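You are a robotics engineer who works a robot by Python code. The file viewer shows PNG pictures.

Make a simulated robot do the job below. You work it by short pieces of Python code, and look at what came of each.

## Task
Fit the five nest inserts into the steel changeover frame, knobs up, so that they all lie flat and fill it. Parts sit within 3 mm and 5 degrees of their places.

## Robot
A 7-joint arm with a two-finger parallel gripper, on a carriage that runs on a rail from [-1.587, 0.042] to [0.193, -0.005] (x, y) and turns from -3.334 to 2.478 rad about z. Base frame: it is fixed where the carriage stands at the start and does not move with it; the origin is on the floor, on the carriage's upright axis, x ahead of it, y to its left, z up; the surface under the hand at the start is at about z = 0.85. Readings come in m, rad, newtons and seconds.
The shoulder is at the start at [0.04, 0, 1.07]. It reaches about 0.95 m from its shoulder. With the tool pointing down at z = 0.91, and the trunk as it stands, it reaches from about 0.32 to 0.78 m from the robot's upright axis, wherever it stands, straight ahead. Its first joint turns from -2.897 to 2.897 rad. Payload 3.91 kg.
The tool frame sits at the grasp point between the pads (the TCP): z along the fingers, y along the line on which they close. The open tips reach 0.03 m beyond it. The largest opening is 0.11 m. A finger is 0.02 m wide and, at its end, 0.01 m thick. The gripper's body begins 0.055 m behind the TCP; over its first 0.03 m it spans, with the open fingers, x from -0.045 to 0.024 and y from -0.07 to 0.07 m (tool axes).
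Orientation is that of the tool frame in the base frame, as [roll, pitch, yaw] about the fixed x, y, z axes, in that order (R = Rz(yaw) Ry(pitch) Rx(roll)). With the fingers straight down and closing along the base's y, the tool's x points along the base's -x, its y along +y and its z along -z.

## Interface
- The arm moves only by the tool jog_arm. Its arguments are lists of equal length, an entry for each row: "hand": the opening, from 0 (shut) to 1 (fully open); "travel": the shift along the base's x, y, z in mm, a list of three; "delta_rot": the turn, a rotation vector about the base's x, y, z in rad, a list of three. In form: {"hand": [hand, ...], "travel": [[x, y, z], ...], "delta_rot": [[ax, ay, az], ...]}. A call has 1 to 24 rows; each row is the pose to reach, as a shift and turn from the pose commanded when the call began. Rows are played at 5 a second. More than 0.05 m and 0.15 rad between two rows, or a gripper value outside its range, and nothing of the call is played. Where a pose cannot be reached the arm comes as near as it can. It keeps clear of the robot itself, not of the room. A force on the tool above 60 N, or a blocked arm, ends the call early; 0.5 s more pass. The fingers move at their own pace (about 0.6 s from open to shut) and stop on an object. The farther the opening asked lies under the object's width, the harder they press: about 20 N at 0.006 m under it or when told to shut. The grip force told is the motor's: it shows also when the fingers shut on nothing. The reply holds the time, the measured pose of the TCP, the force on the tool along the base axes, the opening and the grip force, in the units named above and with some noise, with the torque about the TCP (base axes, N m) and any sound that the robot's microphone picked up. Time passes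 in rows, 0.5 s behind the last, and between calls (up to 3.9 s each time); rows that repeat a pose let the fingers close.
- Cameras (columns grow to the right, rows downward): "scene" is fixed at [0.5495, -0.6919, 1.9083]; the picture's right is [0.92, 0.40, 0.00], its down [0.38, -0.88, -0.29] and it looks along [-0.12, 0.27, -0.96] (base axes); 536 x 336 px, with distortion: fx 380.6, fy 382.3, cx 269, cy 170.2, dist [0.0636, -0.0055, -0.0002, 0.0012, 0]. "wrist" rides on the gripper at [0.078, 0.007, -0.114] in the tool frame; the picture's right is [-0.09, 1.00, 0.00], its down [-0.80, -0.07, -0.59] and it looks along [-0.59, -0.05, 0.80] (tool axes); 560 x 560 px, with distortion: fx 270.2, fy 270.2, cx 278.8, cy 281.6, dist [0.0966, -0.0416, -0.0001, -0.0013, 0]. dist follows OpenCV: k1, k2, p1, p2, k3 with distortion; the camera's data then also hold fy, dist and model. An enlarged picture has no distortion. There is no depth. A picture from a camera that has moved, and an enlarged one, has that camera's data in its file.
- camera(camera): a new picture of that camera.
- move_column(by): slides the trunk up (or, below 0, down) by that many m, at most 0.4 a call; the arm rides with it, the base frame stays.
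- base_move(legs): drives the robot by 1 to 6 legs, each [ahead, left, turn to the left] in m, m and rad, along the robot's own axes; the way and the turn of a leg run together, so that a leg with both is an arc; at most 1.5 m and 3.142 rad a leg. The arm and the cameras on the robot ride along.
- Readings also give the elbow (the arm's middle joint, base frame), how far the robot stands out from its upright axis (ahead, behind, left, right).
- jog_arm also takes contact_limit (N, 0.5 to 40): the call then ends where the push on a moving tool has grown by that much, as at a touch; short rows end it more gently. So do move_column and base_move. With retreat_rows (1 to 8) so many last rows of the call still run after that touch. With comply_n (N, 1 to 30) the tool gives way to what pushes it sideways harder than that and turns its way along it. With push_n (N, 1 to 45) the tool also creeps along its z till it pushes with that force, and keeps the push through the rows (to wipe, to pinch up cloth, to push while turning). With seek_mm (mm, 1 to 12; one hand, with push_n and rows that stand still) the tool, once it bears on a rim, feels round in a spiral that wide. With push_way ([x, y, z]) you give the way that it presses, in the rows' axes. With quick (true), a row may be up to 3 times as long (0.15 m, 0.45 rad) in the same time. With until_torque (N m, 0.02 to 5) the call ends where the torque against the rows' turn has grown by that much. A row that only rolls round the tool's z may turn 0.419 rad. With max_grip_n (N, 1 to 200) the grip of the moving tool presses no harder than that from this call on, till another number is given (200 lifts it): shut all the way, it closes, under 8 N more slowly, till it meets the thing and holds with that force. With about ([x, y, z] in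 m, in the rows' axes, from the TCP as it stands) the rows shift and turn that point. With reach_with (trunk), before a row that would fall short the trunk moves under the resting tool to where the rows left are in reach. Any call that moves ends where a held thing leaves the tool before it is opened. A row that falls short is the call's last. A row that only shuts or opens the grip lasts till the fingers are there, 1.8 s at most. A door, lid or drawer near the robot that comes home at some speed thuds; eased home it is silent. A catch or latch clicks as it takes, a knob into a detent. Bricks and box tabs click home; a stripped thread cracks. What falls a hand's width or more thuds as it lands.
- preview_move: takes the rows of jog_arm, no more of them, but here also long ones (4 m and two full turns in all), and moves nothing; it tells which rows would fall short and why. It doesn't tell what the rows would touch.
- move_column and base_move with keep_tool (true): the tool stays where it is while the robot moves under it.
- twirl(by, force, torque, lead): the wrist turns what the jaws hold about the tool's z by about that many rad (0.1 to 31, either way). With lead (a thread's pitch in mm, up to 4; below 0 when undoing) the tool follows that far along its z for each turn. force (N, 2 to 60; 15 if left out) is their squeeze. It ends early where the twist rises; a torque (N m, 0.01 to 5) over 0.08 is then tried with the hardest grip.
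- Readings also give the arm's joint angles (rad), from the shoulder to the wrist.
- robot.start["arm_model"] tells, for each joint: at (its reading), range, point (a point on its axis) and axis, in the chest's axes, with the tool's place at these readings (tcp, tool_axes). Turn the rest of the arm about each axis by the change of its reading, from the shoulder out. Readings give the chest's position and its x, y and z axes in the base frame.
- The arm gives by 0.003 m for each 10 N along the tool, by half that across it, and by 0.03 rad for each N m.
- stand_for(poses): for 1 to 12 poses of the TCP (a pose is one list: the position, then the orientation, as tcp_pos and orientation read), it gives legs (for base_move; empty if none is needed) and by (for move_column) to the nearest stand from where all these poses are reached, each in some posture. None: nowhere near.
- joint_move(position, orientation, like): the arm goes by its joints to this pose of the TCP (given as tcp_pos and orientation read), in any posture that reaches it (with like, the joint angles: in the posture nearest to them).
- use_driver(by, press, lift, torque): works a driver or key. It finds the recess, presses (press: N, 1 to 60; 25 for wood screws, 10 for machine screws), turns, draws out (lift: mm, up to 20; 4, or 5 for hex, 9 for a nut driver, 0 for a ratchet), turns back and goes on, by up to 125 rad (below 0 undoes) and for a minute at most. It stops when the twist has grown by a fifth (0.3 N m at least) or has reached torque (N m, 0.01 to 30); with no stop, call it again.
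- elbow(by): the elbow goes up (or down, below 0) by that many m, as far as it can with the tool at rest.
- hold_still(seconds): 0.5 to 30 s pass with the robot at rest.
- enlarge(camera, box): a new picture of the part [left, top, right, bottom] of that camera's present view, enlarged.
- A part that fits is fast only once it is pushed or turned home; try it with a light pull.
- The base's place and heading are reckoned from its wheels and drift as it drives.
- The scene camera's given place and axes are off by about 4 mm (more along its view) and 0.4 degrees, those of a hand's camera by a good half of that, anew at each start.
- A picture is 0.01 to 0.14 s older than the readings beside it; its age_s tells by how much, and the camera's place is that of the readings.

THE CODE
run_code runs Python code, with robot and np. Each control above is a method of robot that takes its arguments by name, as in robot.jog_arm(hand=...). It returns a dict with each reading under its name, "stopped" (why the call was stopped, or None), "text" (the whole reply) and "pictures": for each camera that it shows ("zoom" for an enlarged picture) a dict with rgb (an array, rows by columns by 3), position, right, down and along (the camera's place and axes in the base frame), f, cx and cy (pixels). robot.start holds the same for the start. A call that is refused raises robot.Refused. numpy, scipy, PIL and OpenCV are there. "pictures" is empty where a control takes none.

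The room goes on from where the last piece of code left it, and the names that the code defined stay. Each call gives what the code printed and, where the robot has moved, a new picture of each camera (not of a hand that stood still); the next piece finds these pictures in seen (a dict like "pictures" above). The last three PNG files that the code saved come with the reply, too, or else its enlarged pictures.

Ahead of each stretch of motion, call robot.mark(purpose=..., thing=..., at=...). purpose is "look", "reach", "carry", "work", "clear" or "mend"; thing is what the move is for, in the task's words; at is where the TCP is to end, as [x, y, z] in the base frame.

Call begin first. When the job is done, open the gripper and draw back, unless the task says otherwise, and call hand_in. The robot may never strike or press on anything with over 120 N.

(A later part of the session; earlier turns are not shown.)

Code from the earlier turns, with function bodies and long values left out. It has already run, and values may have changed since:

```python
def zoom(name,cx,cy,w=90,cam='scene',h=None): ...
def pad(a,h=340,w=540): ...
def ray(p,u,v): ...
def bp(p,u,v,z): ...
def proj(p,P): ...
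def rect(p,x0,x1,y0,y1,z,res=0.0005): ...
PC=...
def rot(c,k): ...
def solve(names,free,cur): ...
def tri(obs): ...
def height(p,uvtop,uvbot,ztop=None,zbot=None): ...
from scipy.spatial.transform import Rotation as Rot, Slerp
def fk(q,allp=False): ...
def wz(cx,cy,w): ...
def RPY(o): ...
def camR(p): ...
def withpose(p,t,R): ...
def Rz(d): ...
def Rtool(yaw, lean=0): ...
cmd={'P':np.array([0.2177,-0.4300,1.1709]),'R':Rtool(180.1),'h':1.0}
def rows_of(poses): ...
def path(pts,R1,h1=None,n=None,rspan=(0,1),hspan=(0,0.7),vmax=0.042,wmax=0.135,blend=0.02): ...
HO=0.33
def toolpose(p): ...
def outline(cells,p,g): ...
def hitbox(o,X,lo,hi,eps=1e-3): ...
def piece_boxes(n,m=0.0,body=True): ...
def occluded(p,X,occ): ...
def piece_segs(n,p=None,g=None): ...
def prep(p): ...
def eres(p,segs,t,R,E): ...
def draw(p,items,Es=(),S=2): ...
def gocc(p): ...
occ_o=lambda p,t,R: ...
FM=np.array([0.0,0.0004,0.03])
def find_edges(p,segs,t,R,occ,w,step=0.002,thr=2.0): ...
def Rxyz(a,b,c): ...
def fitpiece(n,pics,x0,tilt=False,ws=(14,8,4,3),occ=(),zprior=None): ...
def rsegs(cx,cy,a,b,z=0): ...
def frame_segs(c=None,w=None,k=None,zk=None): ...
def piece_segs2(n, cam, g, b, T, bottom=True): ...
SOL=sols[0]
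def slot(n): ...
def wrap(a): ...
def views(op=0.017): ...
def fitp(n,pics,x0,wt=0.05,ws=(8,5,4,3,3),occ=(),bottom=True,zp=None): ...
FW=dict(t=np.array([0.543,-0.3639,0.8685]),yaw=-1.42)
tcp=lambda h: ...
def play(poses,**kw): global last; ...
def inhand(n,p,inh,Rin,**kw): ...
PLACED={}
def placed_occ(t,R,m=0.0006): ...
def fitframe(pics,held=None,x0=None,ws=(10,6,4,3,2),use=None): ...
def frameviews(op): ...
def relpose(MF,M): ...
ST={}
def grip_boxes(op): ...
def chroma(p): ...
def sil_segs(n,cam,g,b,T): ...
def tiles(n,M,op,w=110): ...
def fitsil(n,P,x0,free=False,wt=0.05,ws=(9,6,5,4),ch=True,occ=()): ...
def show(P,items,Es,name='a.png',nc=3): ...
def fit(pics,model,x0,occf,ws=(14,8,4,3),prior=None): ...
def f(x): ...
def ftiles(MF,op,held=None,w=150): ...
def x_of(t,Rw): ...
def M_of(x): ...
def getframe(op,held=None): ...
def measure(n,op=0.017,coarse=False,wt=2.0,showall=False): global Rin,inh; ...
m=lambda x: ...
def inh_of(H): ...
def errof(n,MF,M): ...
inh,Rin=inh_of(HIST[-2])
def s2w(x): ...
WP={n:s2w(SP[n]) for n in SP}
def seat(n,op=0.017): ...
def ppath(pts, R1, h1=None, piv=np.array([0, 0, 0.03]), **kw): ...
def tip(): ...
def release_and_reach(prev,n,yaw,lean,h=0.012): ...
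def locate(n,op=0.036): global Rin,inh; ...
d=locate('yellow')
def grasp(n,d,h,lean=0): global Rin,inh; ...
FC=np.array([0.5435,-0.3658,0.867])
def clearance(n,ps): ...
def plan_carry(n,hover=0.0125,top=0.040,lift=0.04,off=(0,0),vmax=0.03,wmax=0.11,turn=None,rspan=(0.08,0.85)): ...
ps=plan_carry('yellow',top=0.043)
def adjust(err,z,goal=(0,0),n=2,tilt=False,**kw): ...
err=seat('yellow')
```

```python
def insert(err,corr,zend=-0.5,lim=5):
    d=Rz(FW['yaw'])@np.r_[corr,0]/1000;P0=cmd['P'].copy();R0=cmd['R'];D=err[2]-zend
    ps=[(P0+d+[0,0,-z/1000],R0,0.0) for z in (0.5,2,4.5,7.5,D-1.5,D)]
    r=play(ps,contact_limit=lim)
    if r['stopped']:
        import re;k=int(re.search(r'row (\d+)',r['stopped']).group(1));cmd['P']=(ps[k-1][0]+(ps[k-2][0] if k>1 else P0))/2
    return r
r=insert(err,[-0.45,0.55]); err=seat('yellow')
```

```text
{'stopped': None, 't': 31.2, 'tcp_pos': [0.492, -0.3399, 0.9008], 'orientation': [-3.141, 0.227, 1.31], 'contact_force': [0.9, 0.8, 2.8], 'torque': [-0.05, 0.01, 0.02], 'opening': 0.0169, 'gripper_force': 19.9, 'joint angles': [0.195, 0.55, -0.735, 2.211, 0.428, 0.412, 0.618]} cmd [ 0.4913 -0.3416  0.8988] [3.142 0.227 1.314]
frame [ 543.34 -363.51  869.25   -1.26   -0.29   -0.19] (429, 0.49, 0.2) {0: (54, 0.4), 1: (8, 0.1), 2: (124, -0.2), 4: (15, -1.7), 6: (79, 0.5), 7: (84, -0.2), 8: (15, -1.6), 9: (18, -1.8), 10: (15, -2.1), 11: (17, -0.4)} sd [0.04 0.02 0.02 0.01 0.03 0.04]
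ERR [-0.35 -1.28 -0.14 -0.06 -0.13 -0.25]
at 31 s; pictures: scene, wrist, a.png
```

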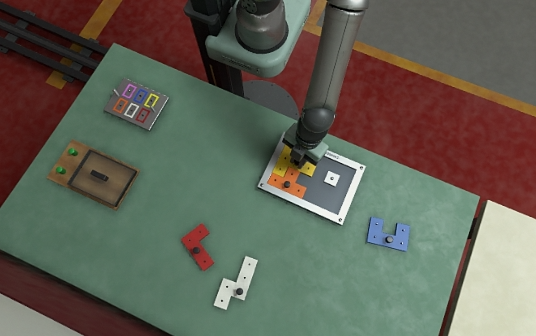

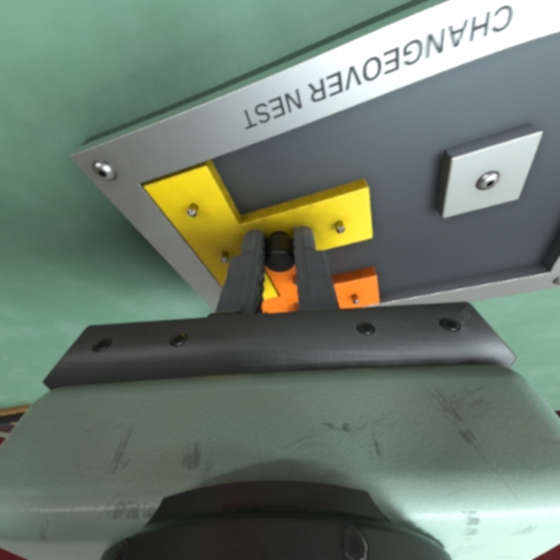

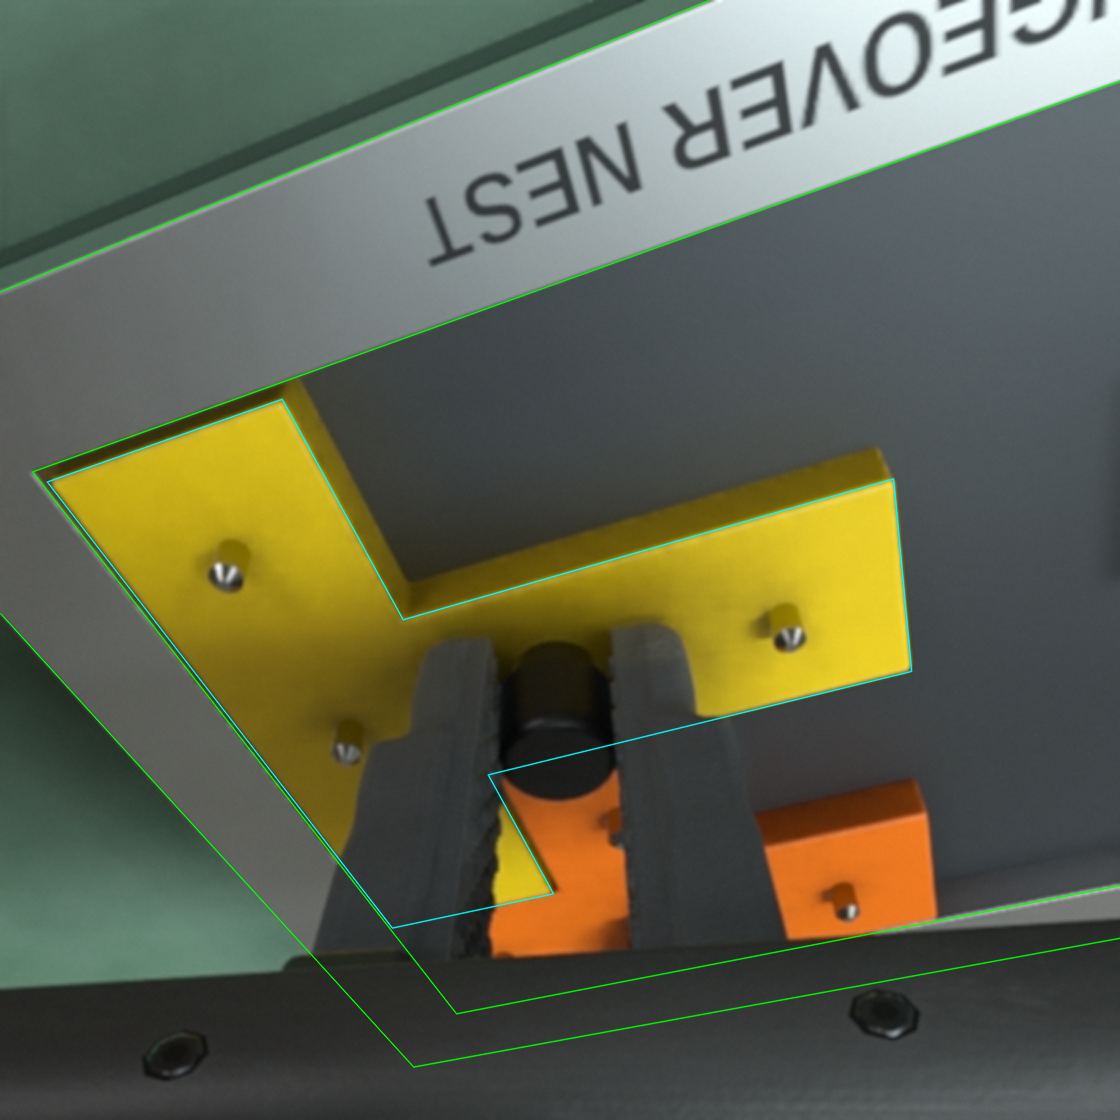

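```python
tgt=cmd['P']+[0.0002,0.0013,0.0003]
r=play([(tgt,cmd['R'],0.0)]); err=seat('yellow')
```

```text
{'stopped': None, 't': 31.6, 'tcp_pos': [0.4913, -0.3393, 0.9006], 'orientation': [-3.141, 0.229, 1.308], 'contact_force': [-0.6, -0.6, 2.5], 'torque': [-0.03, 0.05, 0.03], 'opening': 0.0169, 'gripper_force': 20.1, 'joint angles': [0.188, 0.55, -0.738, 2.213, 0.428, 0.41, 0.623]} cmd [ 0.4915 -0.3403  0.8991] [3.142 0.227 1.314]
frame [ 541.63 -363.73  869.03   -1.34   -0.2    -0.18] (430, 0.41, 0.19) {0: (53, 0.4), 1: (9, -0.0), 2: (96, -0.4), 4: (14, -1.5), 6: (112, 0.4), 7: (82, -0.2), 8: (15, -1.5), 9: (18, -1.7), 10: (15, -2.4), 11: (16, -0.2)} sd [0.04 0.02 0.02 0.01 0.03 0.04]
ERR [-0.15 -0.61 -0.13 -0.14 -0.26 -0.17]
at 32 s; pictures: scene, wrist, a.png
```

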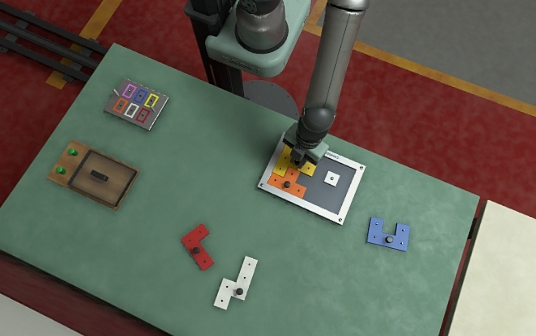

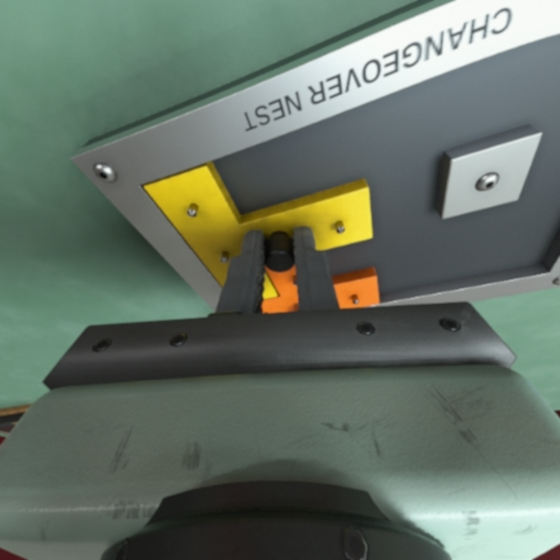

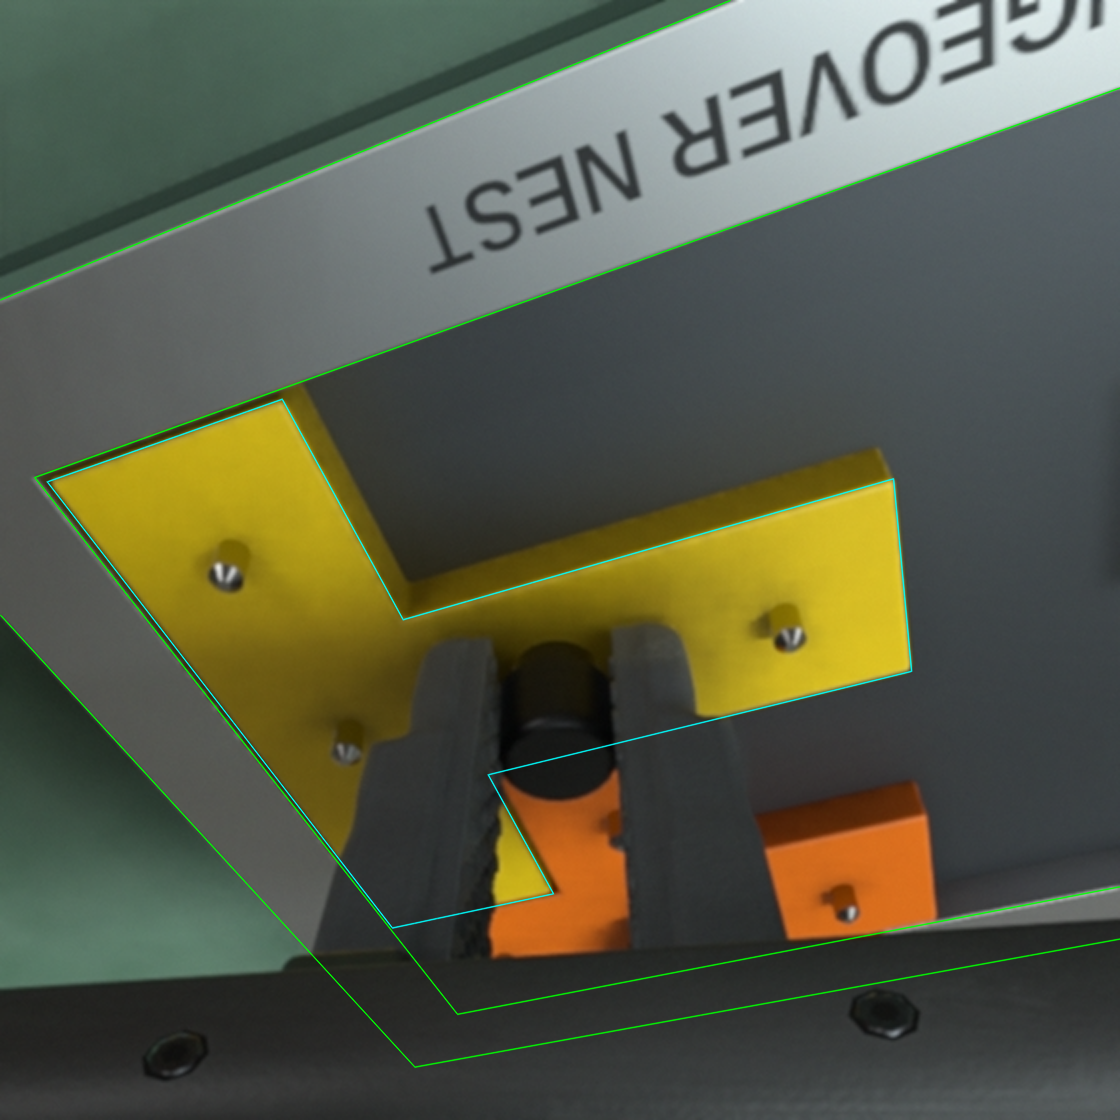

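```python
tgt=cmd['P']+[0.0,0.0007,0.0001]
r=play([(tgt,cmd['R'],0.0)]); err=seat('yellow')
if abs(err[1])<0.35 and abs(err[0])<0.5:
    PLACED['yellow']=np.r_[ST['rel'][:2],0,ST['rel'][3]]
    for n in ('white','red','blue'): WP[n]=(WP[n][0],WP[n][1])
    COFF=np.array([0.0005,-0.0026,-0.0012])
    def release_and_reach(prev,n,yaw,lean,h=0.012):
        Rg=Rtool(yaw,lean);K=WP[n][0]+COFF
        robot.mark(purpose='clear',thing=prev+' nest insert',at=(cmd['P']+[0,0,0.04]).tolist())
        r=play([(cmd['P'],cmd['R'],HO)])
        ps=ppath([tip()+[0,0,0.048],K+[0,0,0.055],K+[0,0,h]],Rg,rspan=(0.1,0.85),blend=0.02,vmax=0.038);print(len(ps))
        robot.mark(purpose='reach',thing=n+' nest insert',at=(ps[-1][0]-[0,0,h-0.004]).tolist())
        return play(ps)
    r=release_and_reach('yellow','white',118,11)
    d=locate('white')
```

```text
{'stopped': None, 't': 32.0, 'tcp_pos': [0.4913, -0.3392, 0.9006], 'orientation': [-3.141, 0.229, 1.31], 'contact_force': [0.0, -0.3, 3.2], 'torque': [-0.01, 0.01, 0.02], 'opening': 0.0169, 'gripper_force': 20.1, 'joint angles': [0.188, 0.55, -0.738, 2.215, 0.428, 0.41, 0.623]} cmd [ 0.4915 -0.3396  0.8992] [3.142 0.227 1.314]
frame [ 541.58 -363.65  869.     -1.35   -0.19   -0.17] (444, 0.43, 0.21) {0: (53, 0.4), 1: (9, -0.1), 2: (96, -0.5), 4: (14, -1.6), 6: (125, 0.4), 7: (82, -0.2), 8: (15, -1.5), 9: (18, -1.8), 10: (16, -2.4), 11: (16, -0.2)} sd [0.04 0.02 0.02 0.01 0.03 0.04]
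ERR [-0.16 -0.5  -0.13 -0.11 -0.26 -0.19]
at 32 s; pictures: scene, wrist, a.png
```

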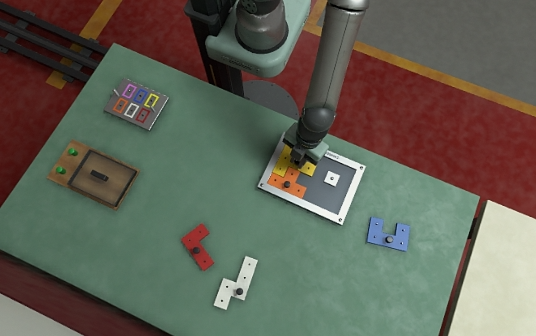

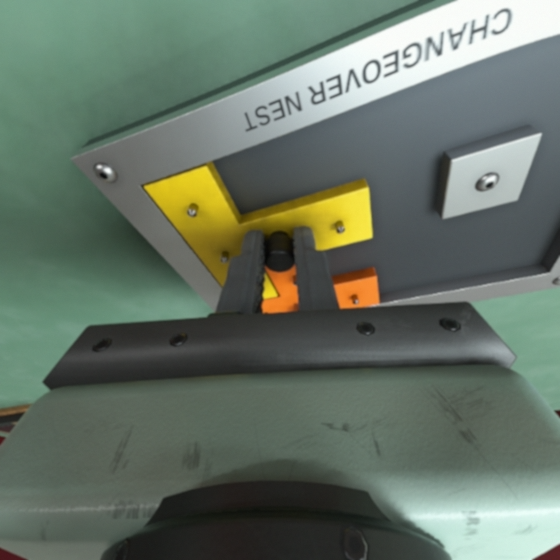

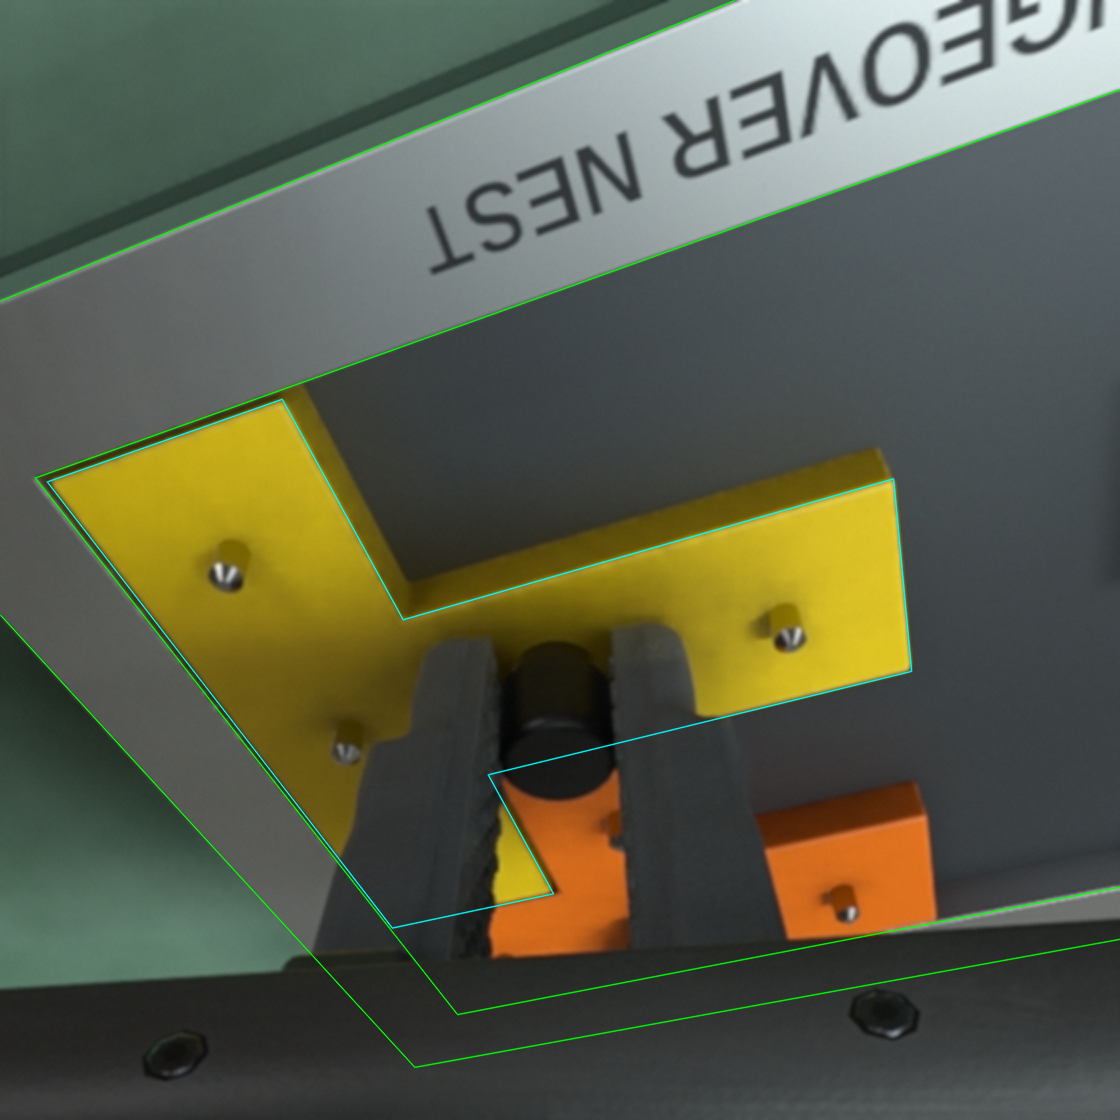

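```python
COFF=np.array([0.0005,-0.0026,-0.0012])
def release_and_reach(prev,n,yaw,lean,h=0.012):
    Rg=Rtool(yaw,lean);K=WP[n][0]+COFF
    PLACED[prev]=np.r_[ST['rel'][:2],0,ST['rel'][3]]
    robot.mark(purpose='clear',thing=prev+' nest insert',at=(cmd['P']+[0,0,0.04]).tolist())
    r=play([(cmd['P'],cmd['R'],HO)])
    ps=ppath([tip()+[0,0,0.048],K+[0,0,0.055],K+[0,0,h]],Rg,rspan=(0.1,0.85),blend=0.02,vmax=0.038);print(len(ps))
    robot.mark(purpose='reach',thing=n+' nest insert',at=(ps[-1][0]-[0,0,h-0.004]).tolist())
    return play(ps)
tgt=cmd['P']+[0.0,0.0002,0.0007]
r=play([(tgt,cmd['R'],0.0)]); err=seat('yellow')
if abs(err[1])<0.45 and abs(err[0])<0.5:
    r=release_and_reach('yellow','white',118,11)
    d=locate('white')
```

```text
{'stopped': None, 't': 32.4, 'tcp_pos': [0.4921, -0.3379, 0.9015], 'orientation': [-3.141, 0.227, 1.31], 'contact_force': [0.2, -1.1, -0.6], 'torque': [-0.05, -0.02, 0.04], 'opening': 0.0169, 'gripper_force': 20.7, 'joint angles': [0.188, 0.546, -0.738, 2.218, 0.428, 0.408, 0.621]} cmd [ 0.4915 -0.3394  0.8999] [3.142 0.227 1.314]
frame [ 542.58 -364.33  868.58   -1.27   -0.16   -0.13] (410, 0.38, 0.15) {0: (51, 0.3), 1: (8, 0.1), 2: (89, -0.3), 4: (12, -1.6), 6: (95, 0.4), 7: (90, -0.2), 8: (15, -1.5), 9: (19, -1.5), 10: (15, -2.5), 11: (16, -0.3)} sd [0.04 0.02 0.02 0.01 0.03 0.04]
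ERR [-0.67  0.41 -0.13 -0.09 -0.24 -0.19]
at 32 s; pictures: scene, wrist, a.png
```

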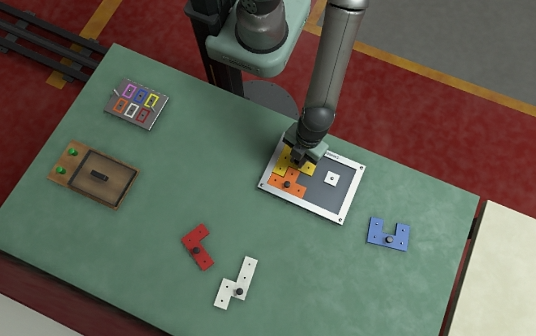

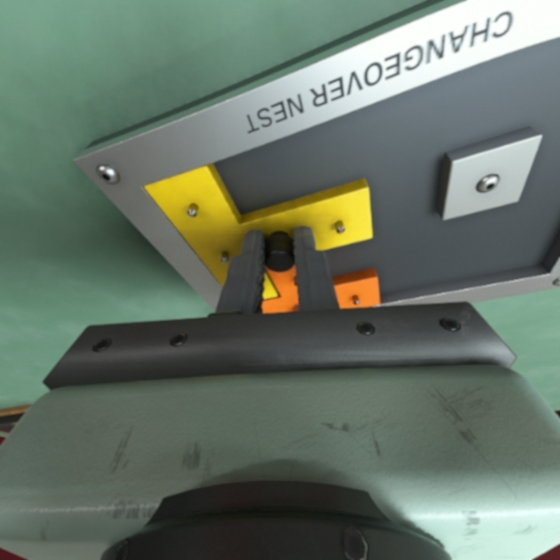

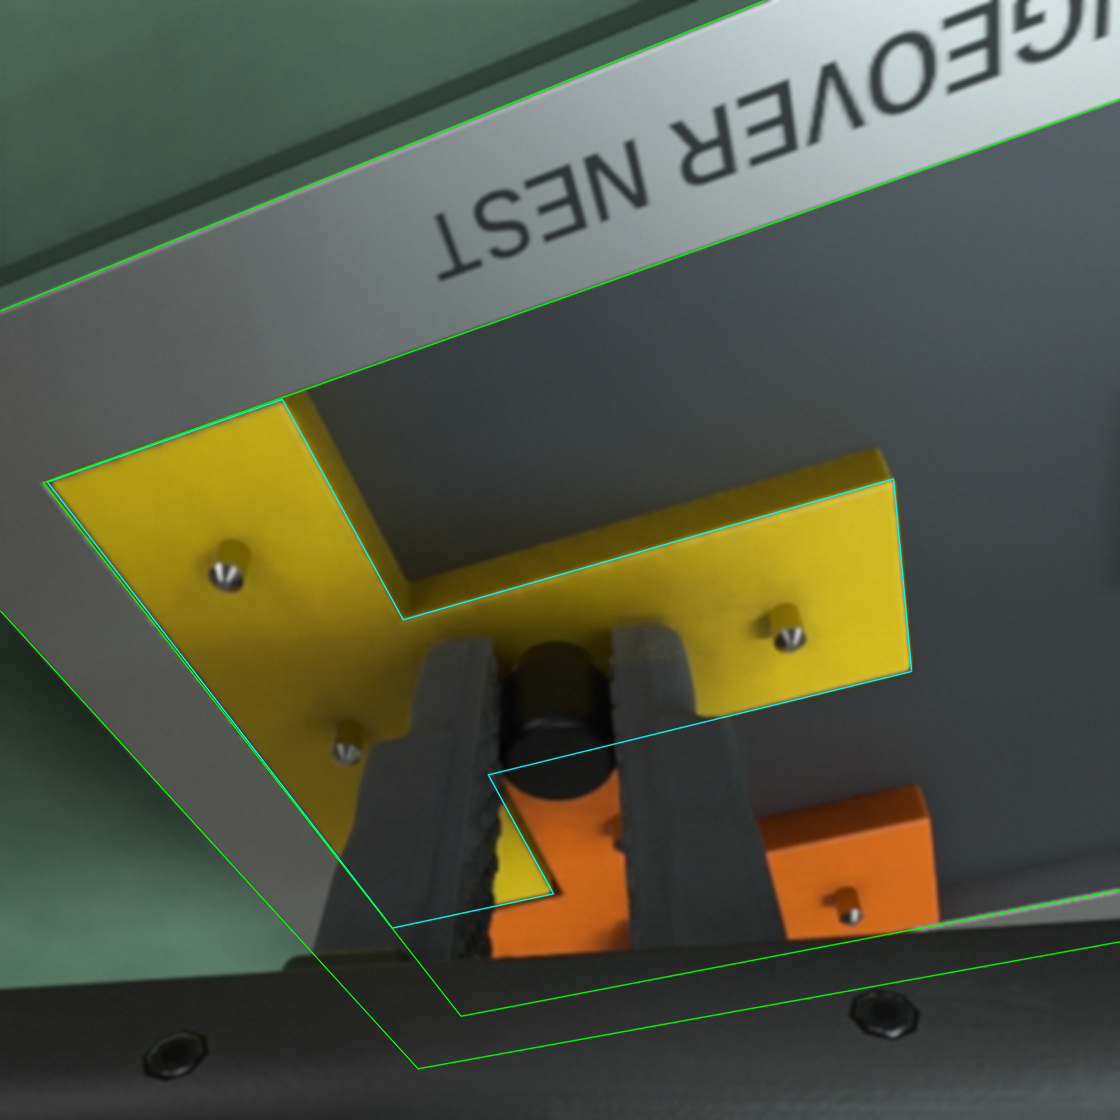

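```python
r=release_and_reach('yellow','white',118,11)
d=locate('white')
```

```text
{'stopped': None, 't': 32.9, 'tcp_pos': [0.492, -0.3379, 0.9015], 'orientation': [-3.141, 0.227, 1.31], 'contact_force': [-0.2, 0.6, 0.1], 'torque': [0.01, 0.0, -0.03], 'opening': 0.0358, 'gripper_force': 0.1, 'joint angles': [0.188, 0.546, -0.738, 2.218, 0.428, 0.408, 0.621]} cmd [ 0.4915 -0.3394  0.8999] [3.142 0.227 1.314]
['mean force: [0.06, -0.31, 0.32]']
15
{'stopped': None, 't': 36.3, 'tcp_pos': [0.4821, -0.7212, 0.8987], 'orientation': [3.14, 0.19, 2.058], 'contact_force': [0.2, -0.3, -0.5], 'torque': [-0.05, 0.02, -0.03], 'opening': 0.0358, 'gripper_force': 0.0, 'joint angles': [1.133, 1.206, -0.346, 0.705, 0.398, 1.087, -0.3]} cmd [ 0.4812 -0.7229  0.8982] [3.142 0.192 2.059]
white [ 482.66 -725.28  859.23    4.34   -0.     -0.02] (184, 0.35, 0.07) knob base - tips [ -0.29  -0.3  -10.17]
at 36 s; pictures: scene, wrist, a.png
```

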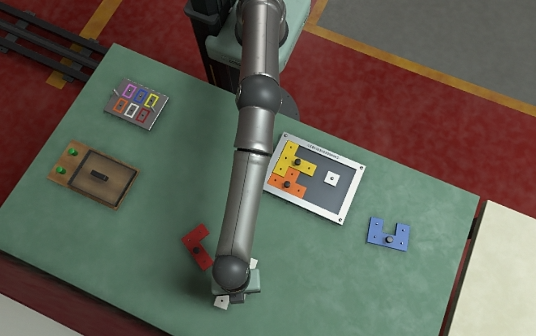

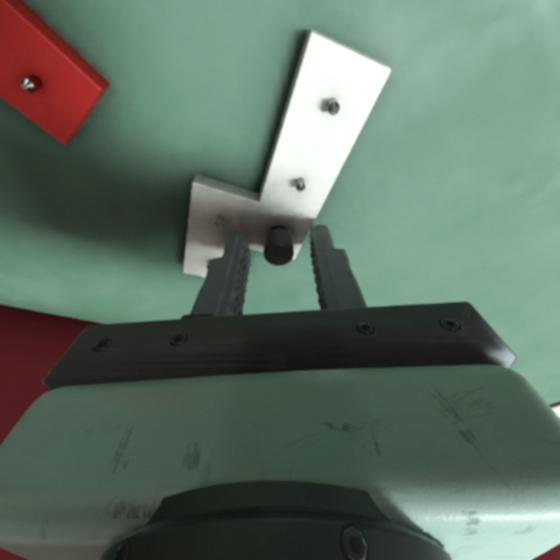

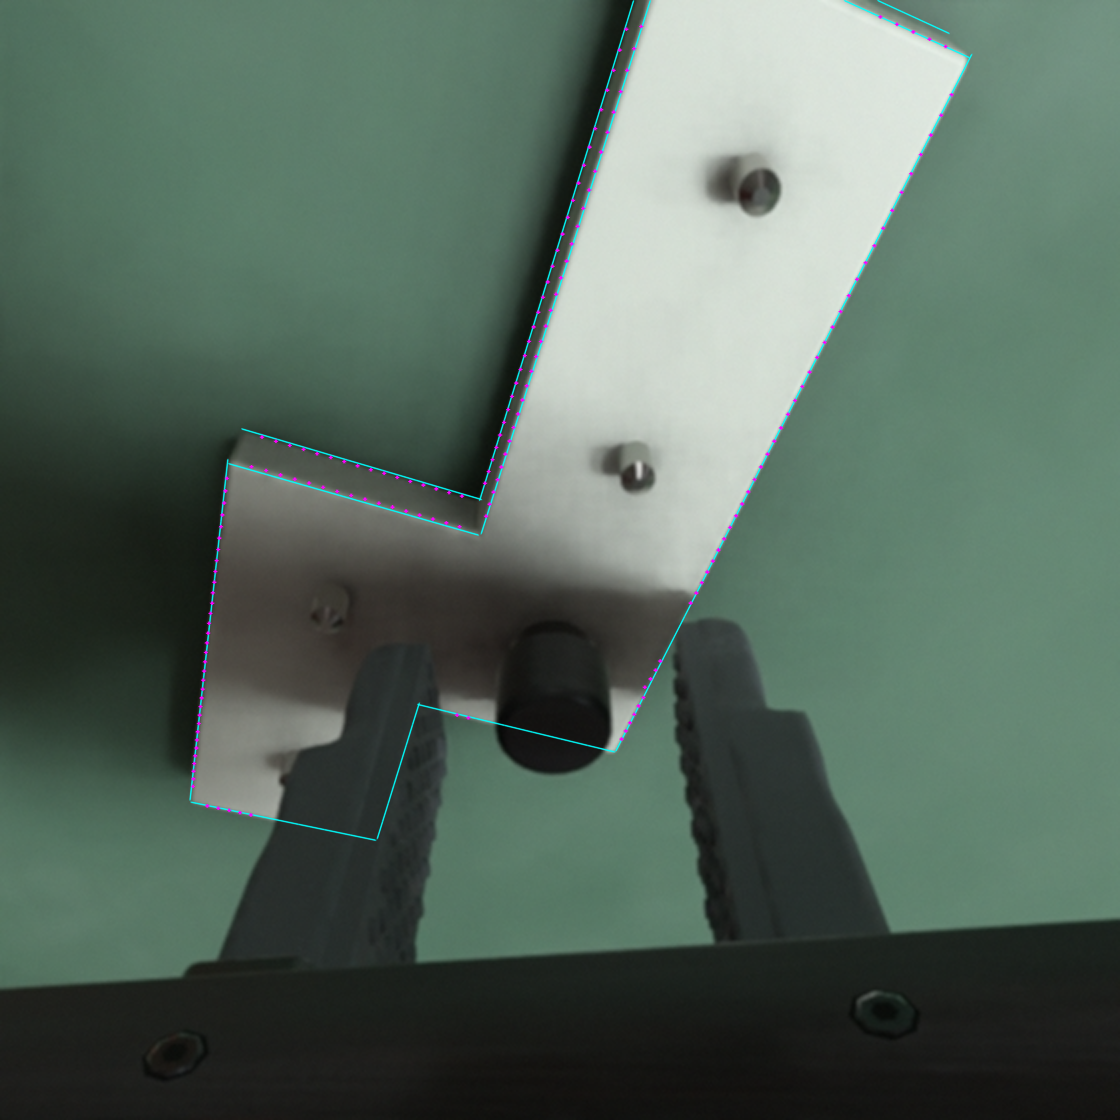

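```python
r=grasp('white',d,0.0038,11)
ps=plan_carry('white',top=0.036,lift=0.035,hover=0.012)
```

```text
{'stopped': None, 't': 37.3, 'tcp_pos': [0.482, -0.7219, 0.893], 'orientation': [3.14, 0.19, 2.058], 'contact_force': [0.2, 0.0, -0.5], 'torque': [0.02, 0.03, 0.0], 'opening': 0.0358, 'gripper_force': 0.1, 'joint angles': [1.134, 1.218, -0.346, 0.696, 0.398, 1.082, -0.298]} cmd [ 0.4814 -0.724   0.8919] [3.142 0.192 2.059]
{'stopped': None, 't': 38.1, 'tcp_pos': [0.4818, -0.7219, 0.8932], 'orientation': [3.14, 0.192, 2.058], 'contact_force': [-0.4, 0.1, 0.4], 'torque': [-0.03, -0.03, 0.02], 'opening': 0.0168, 'gripper_force': 19.9, 'joint angles': [1.134, 1.216, -0.344, 0.696, 0.398, 1.082, -0.298]} cmd [ 0.4814 -0.724   0.8919] [3.142 0.192 2.059]
['mean force: [-0.04, -0.08, 0.27]']
white [ 483.46 -724.16  858.38    4.53   -0.03   -0.03    0.33    9.3 ] (248, 0.05, 0.01) {0: (9, -0.1), 3: (74, 0.0), 4: (21, 0.0), 5: (67, 0.0), 6: (37, -0.0), 7: (40, -0.0)} 
 in hand [ 1.57  0.45 34.6 ] tips above plate [ 0.26 -0.62  4.82]
22 turn -96.0 clear [5, 17, 30, 35, 36, 37, 37, 38, 38, 39, 39, 40, 41, 41, 23, 23, 3, 4, 4, 19, 7, 2] every row is in reach
at 38 s; pictures: scene, wrist, a.png
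```

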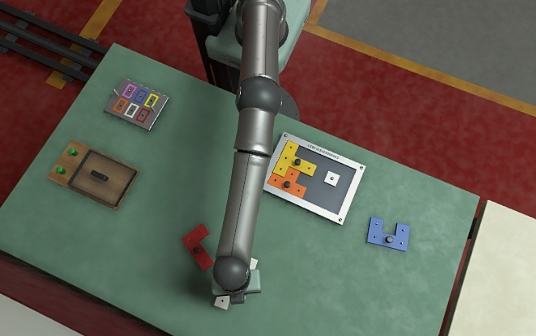

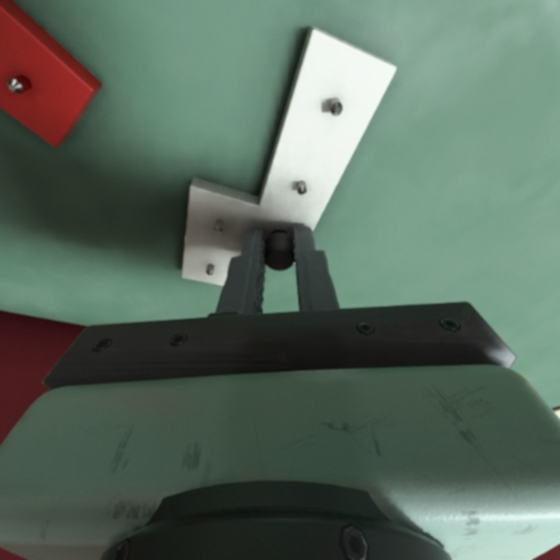

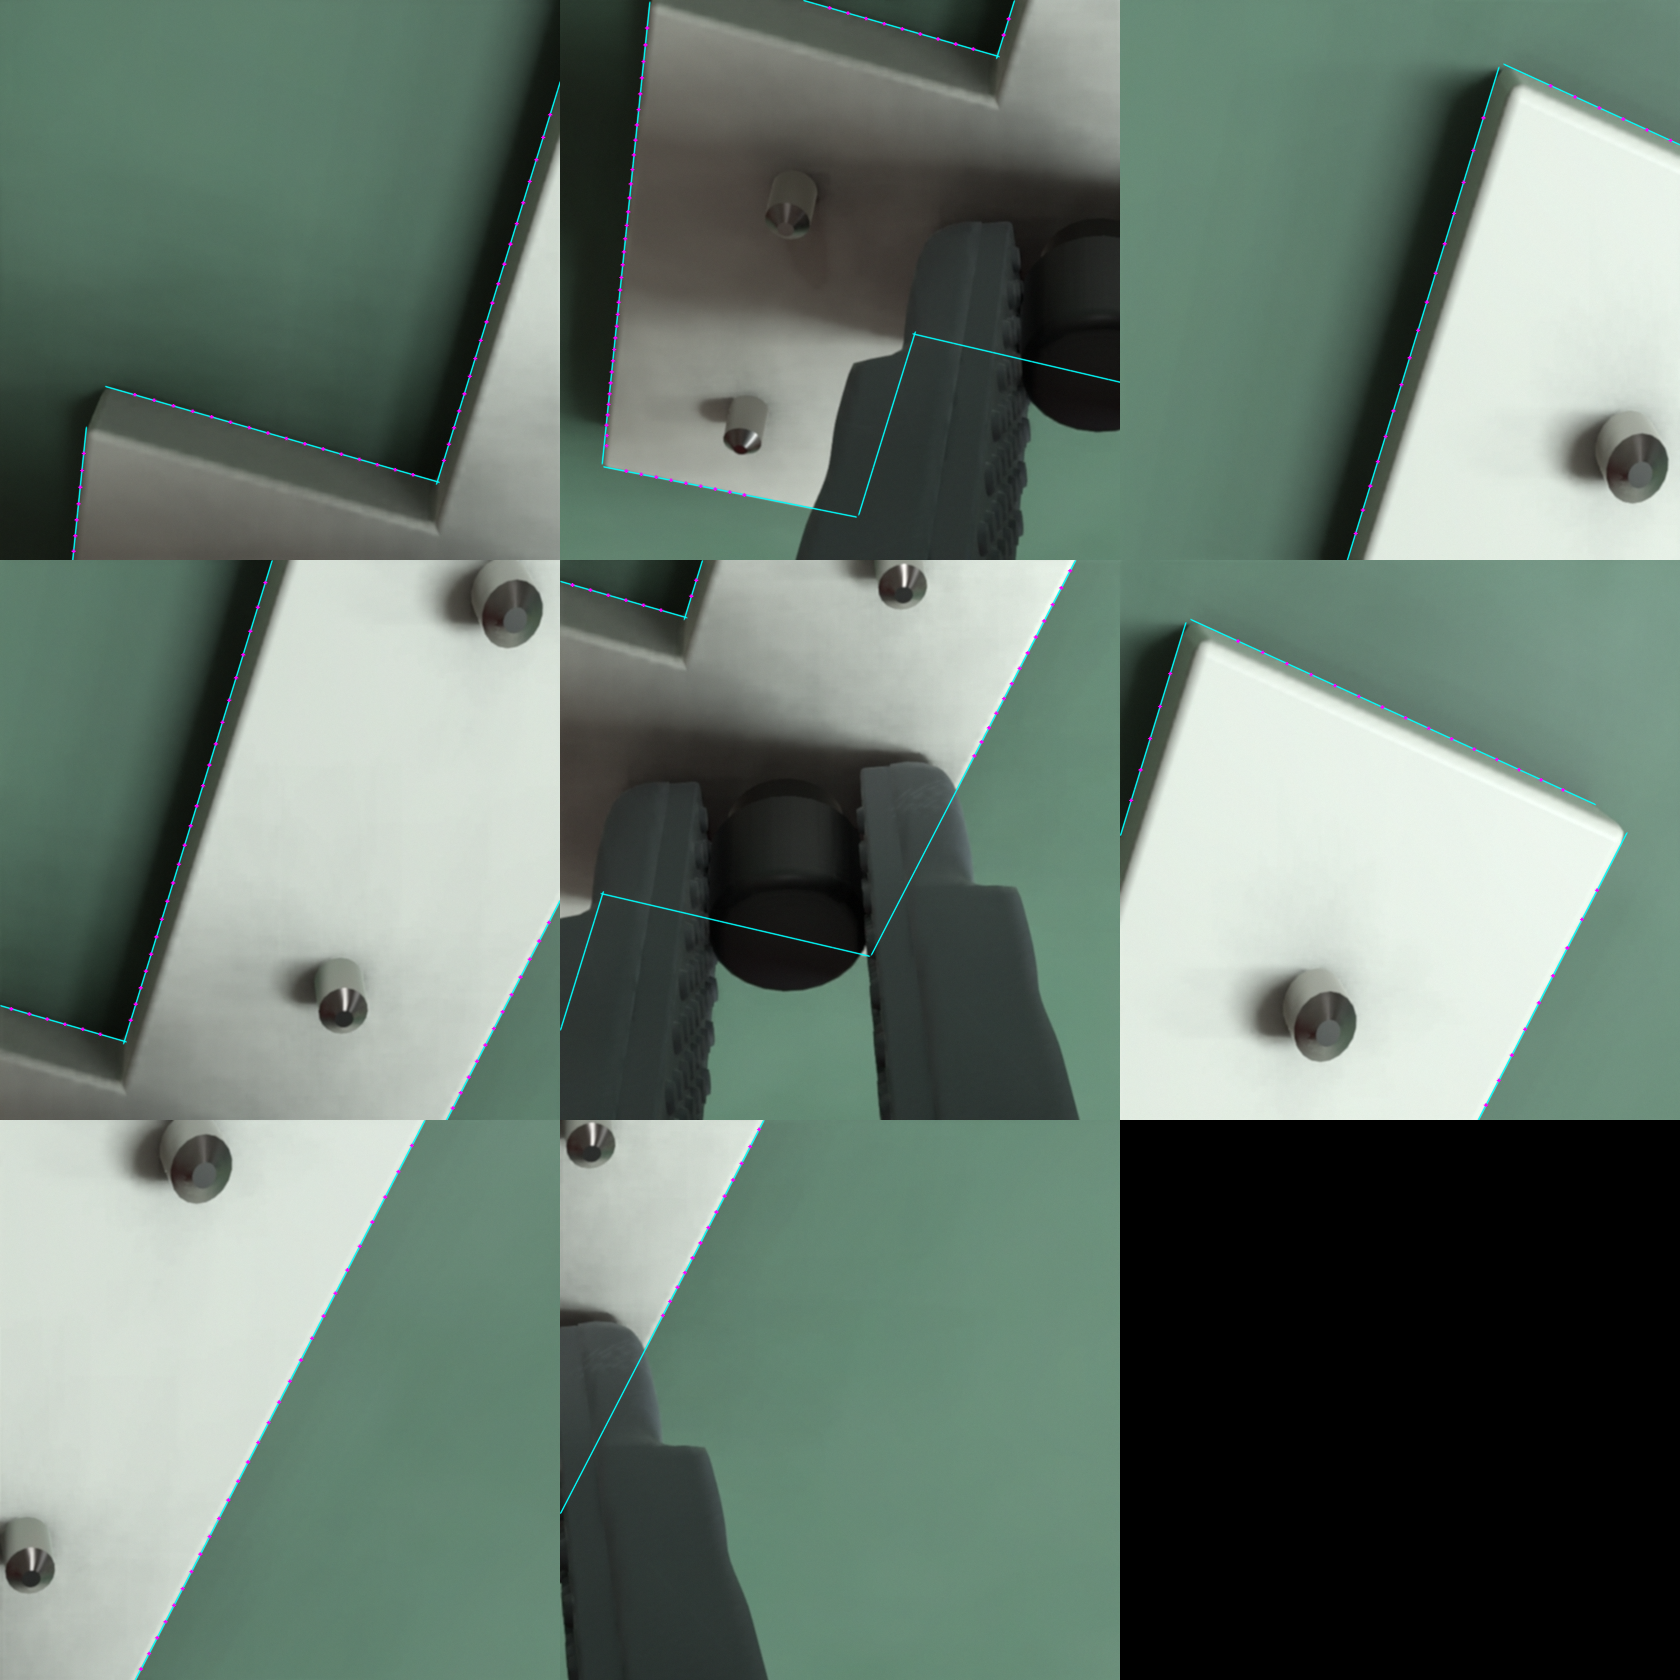

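```python
ps=plan_carry('white',top=0.041,lift=0.03,hover=0.012,off=(0,-0.4))
robot.mark(purpose='carry',thing='white nest insert',at=(ps[-1][0]-[0,0,0.012]).tolist())
r=play(ps)
if not r['stopped']: err=measure('white');show(ST['PF'],[(*ST['MF'],(0,255,0))],ST['EF'],'c.png')
```

```text
22 turn -96.0 clear [5, 17, 28, 31, 33, 34, 35, 36, 37, 38, 40, 41, 42, 43, 25, 26, 7, 8, 22, 19, 7, 2] every row is in reach
{'stopped': None, 't': 43.0, 'tcp_pos': [0.5647, -0.4162, 0.9156], 'orientation': [-3.139, 0.189, 0.386], 'contact_force': [-0.2, -0.1, -0.9], 'torque': [0.0, 0.0, 0.02], 'opening': 0.0168, 'gripper_force': 19.5, 'joint angles': [0.216, 0.867, -0.888, 1.703, 0.569, 0.948, 1.478]} cmd [ 0.5647 -0.4183  0.9133] [3.142 0.192 0.385]
white [ 559.7  -416.9   879.24  -91.21    0.25    0.24    0.36    9.3 ] (249, 0.06, 0.0) {0: (9, -0.1), 3: (74, 0.0), 4: (21, 0.0), 5: (68, -0.0), 6: (37, -0.0), 7: (40, 0.0)} 
 in hand [ 1.69  0.46 34.56] [66.67 10.8  -0.05]
frame [ 542.96 -363.6   866.84   -1.27    0.19   -0.06] (549, 0.42, 0.16) {0: (24, 0.5), 1: (1, 4.6), 2: (146, 0.0), 3: (51, 0.2), 4: (72, -0.0), 6: (127, 0.1), 7: (28, -0.4), 8: (25, -3.5), 9: (24, -0.6), 10: (30, -0.4), 11: (21, -2.0)} sd [0.03 0.03 0.02 0.01 0.04 0.02]
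ERR (x,y,z,yaw,tx,ty) [-0.08  1.13 12.55  0.06  0.05  0.3 ]
at 43 s; pictures: scene, wrist, a.png, c.png
```

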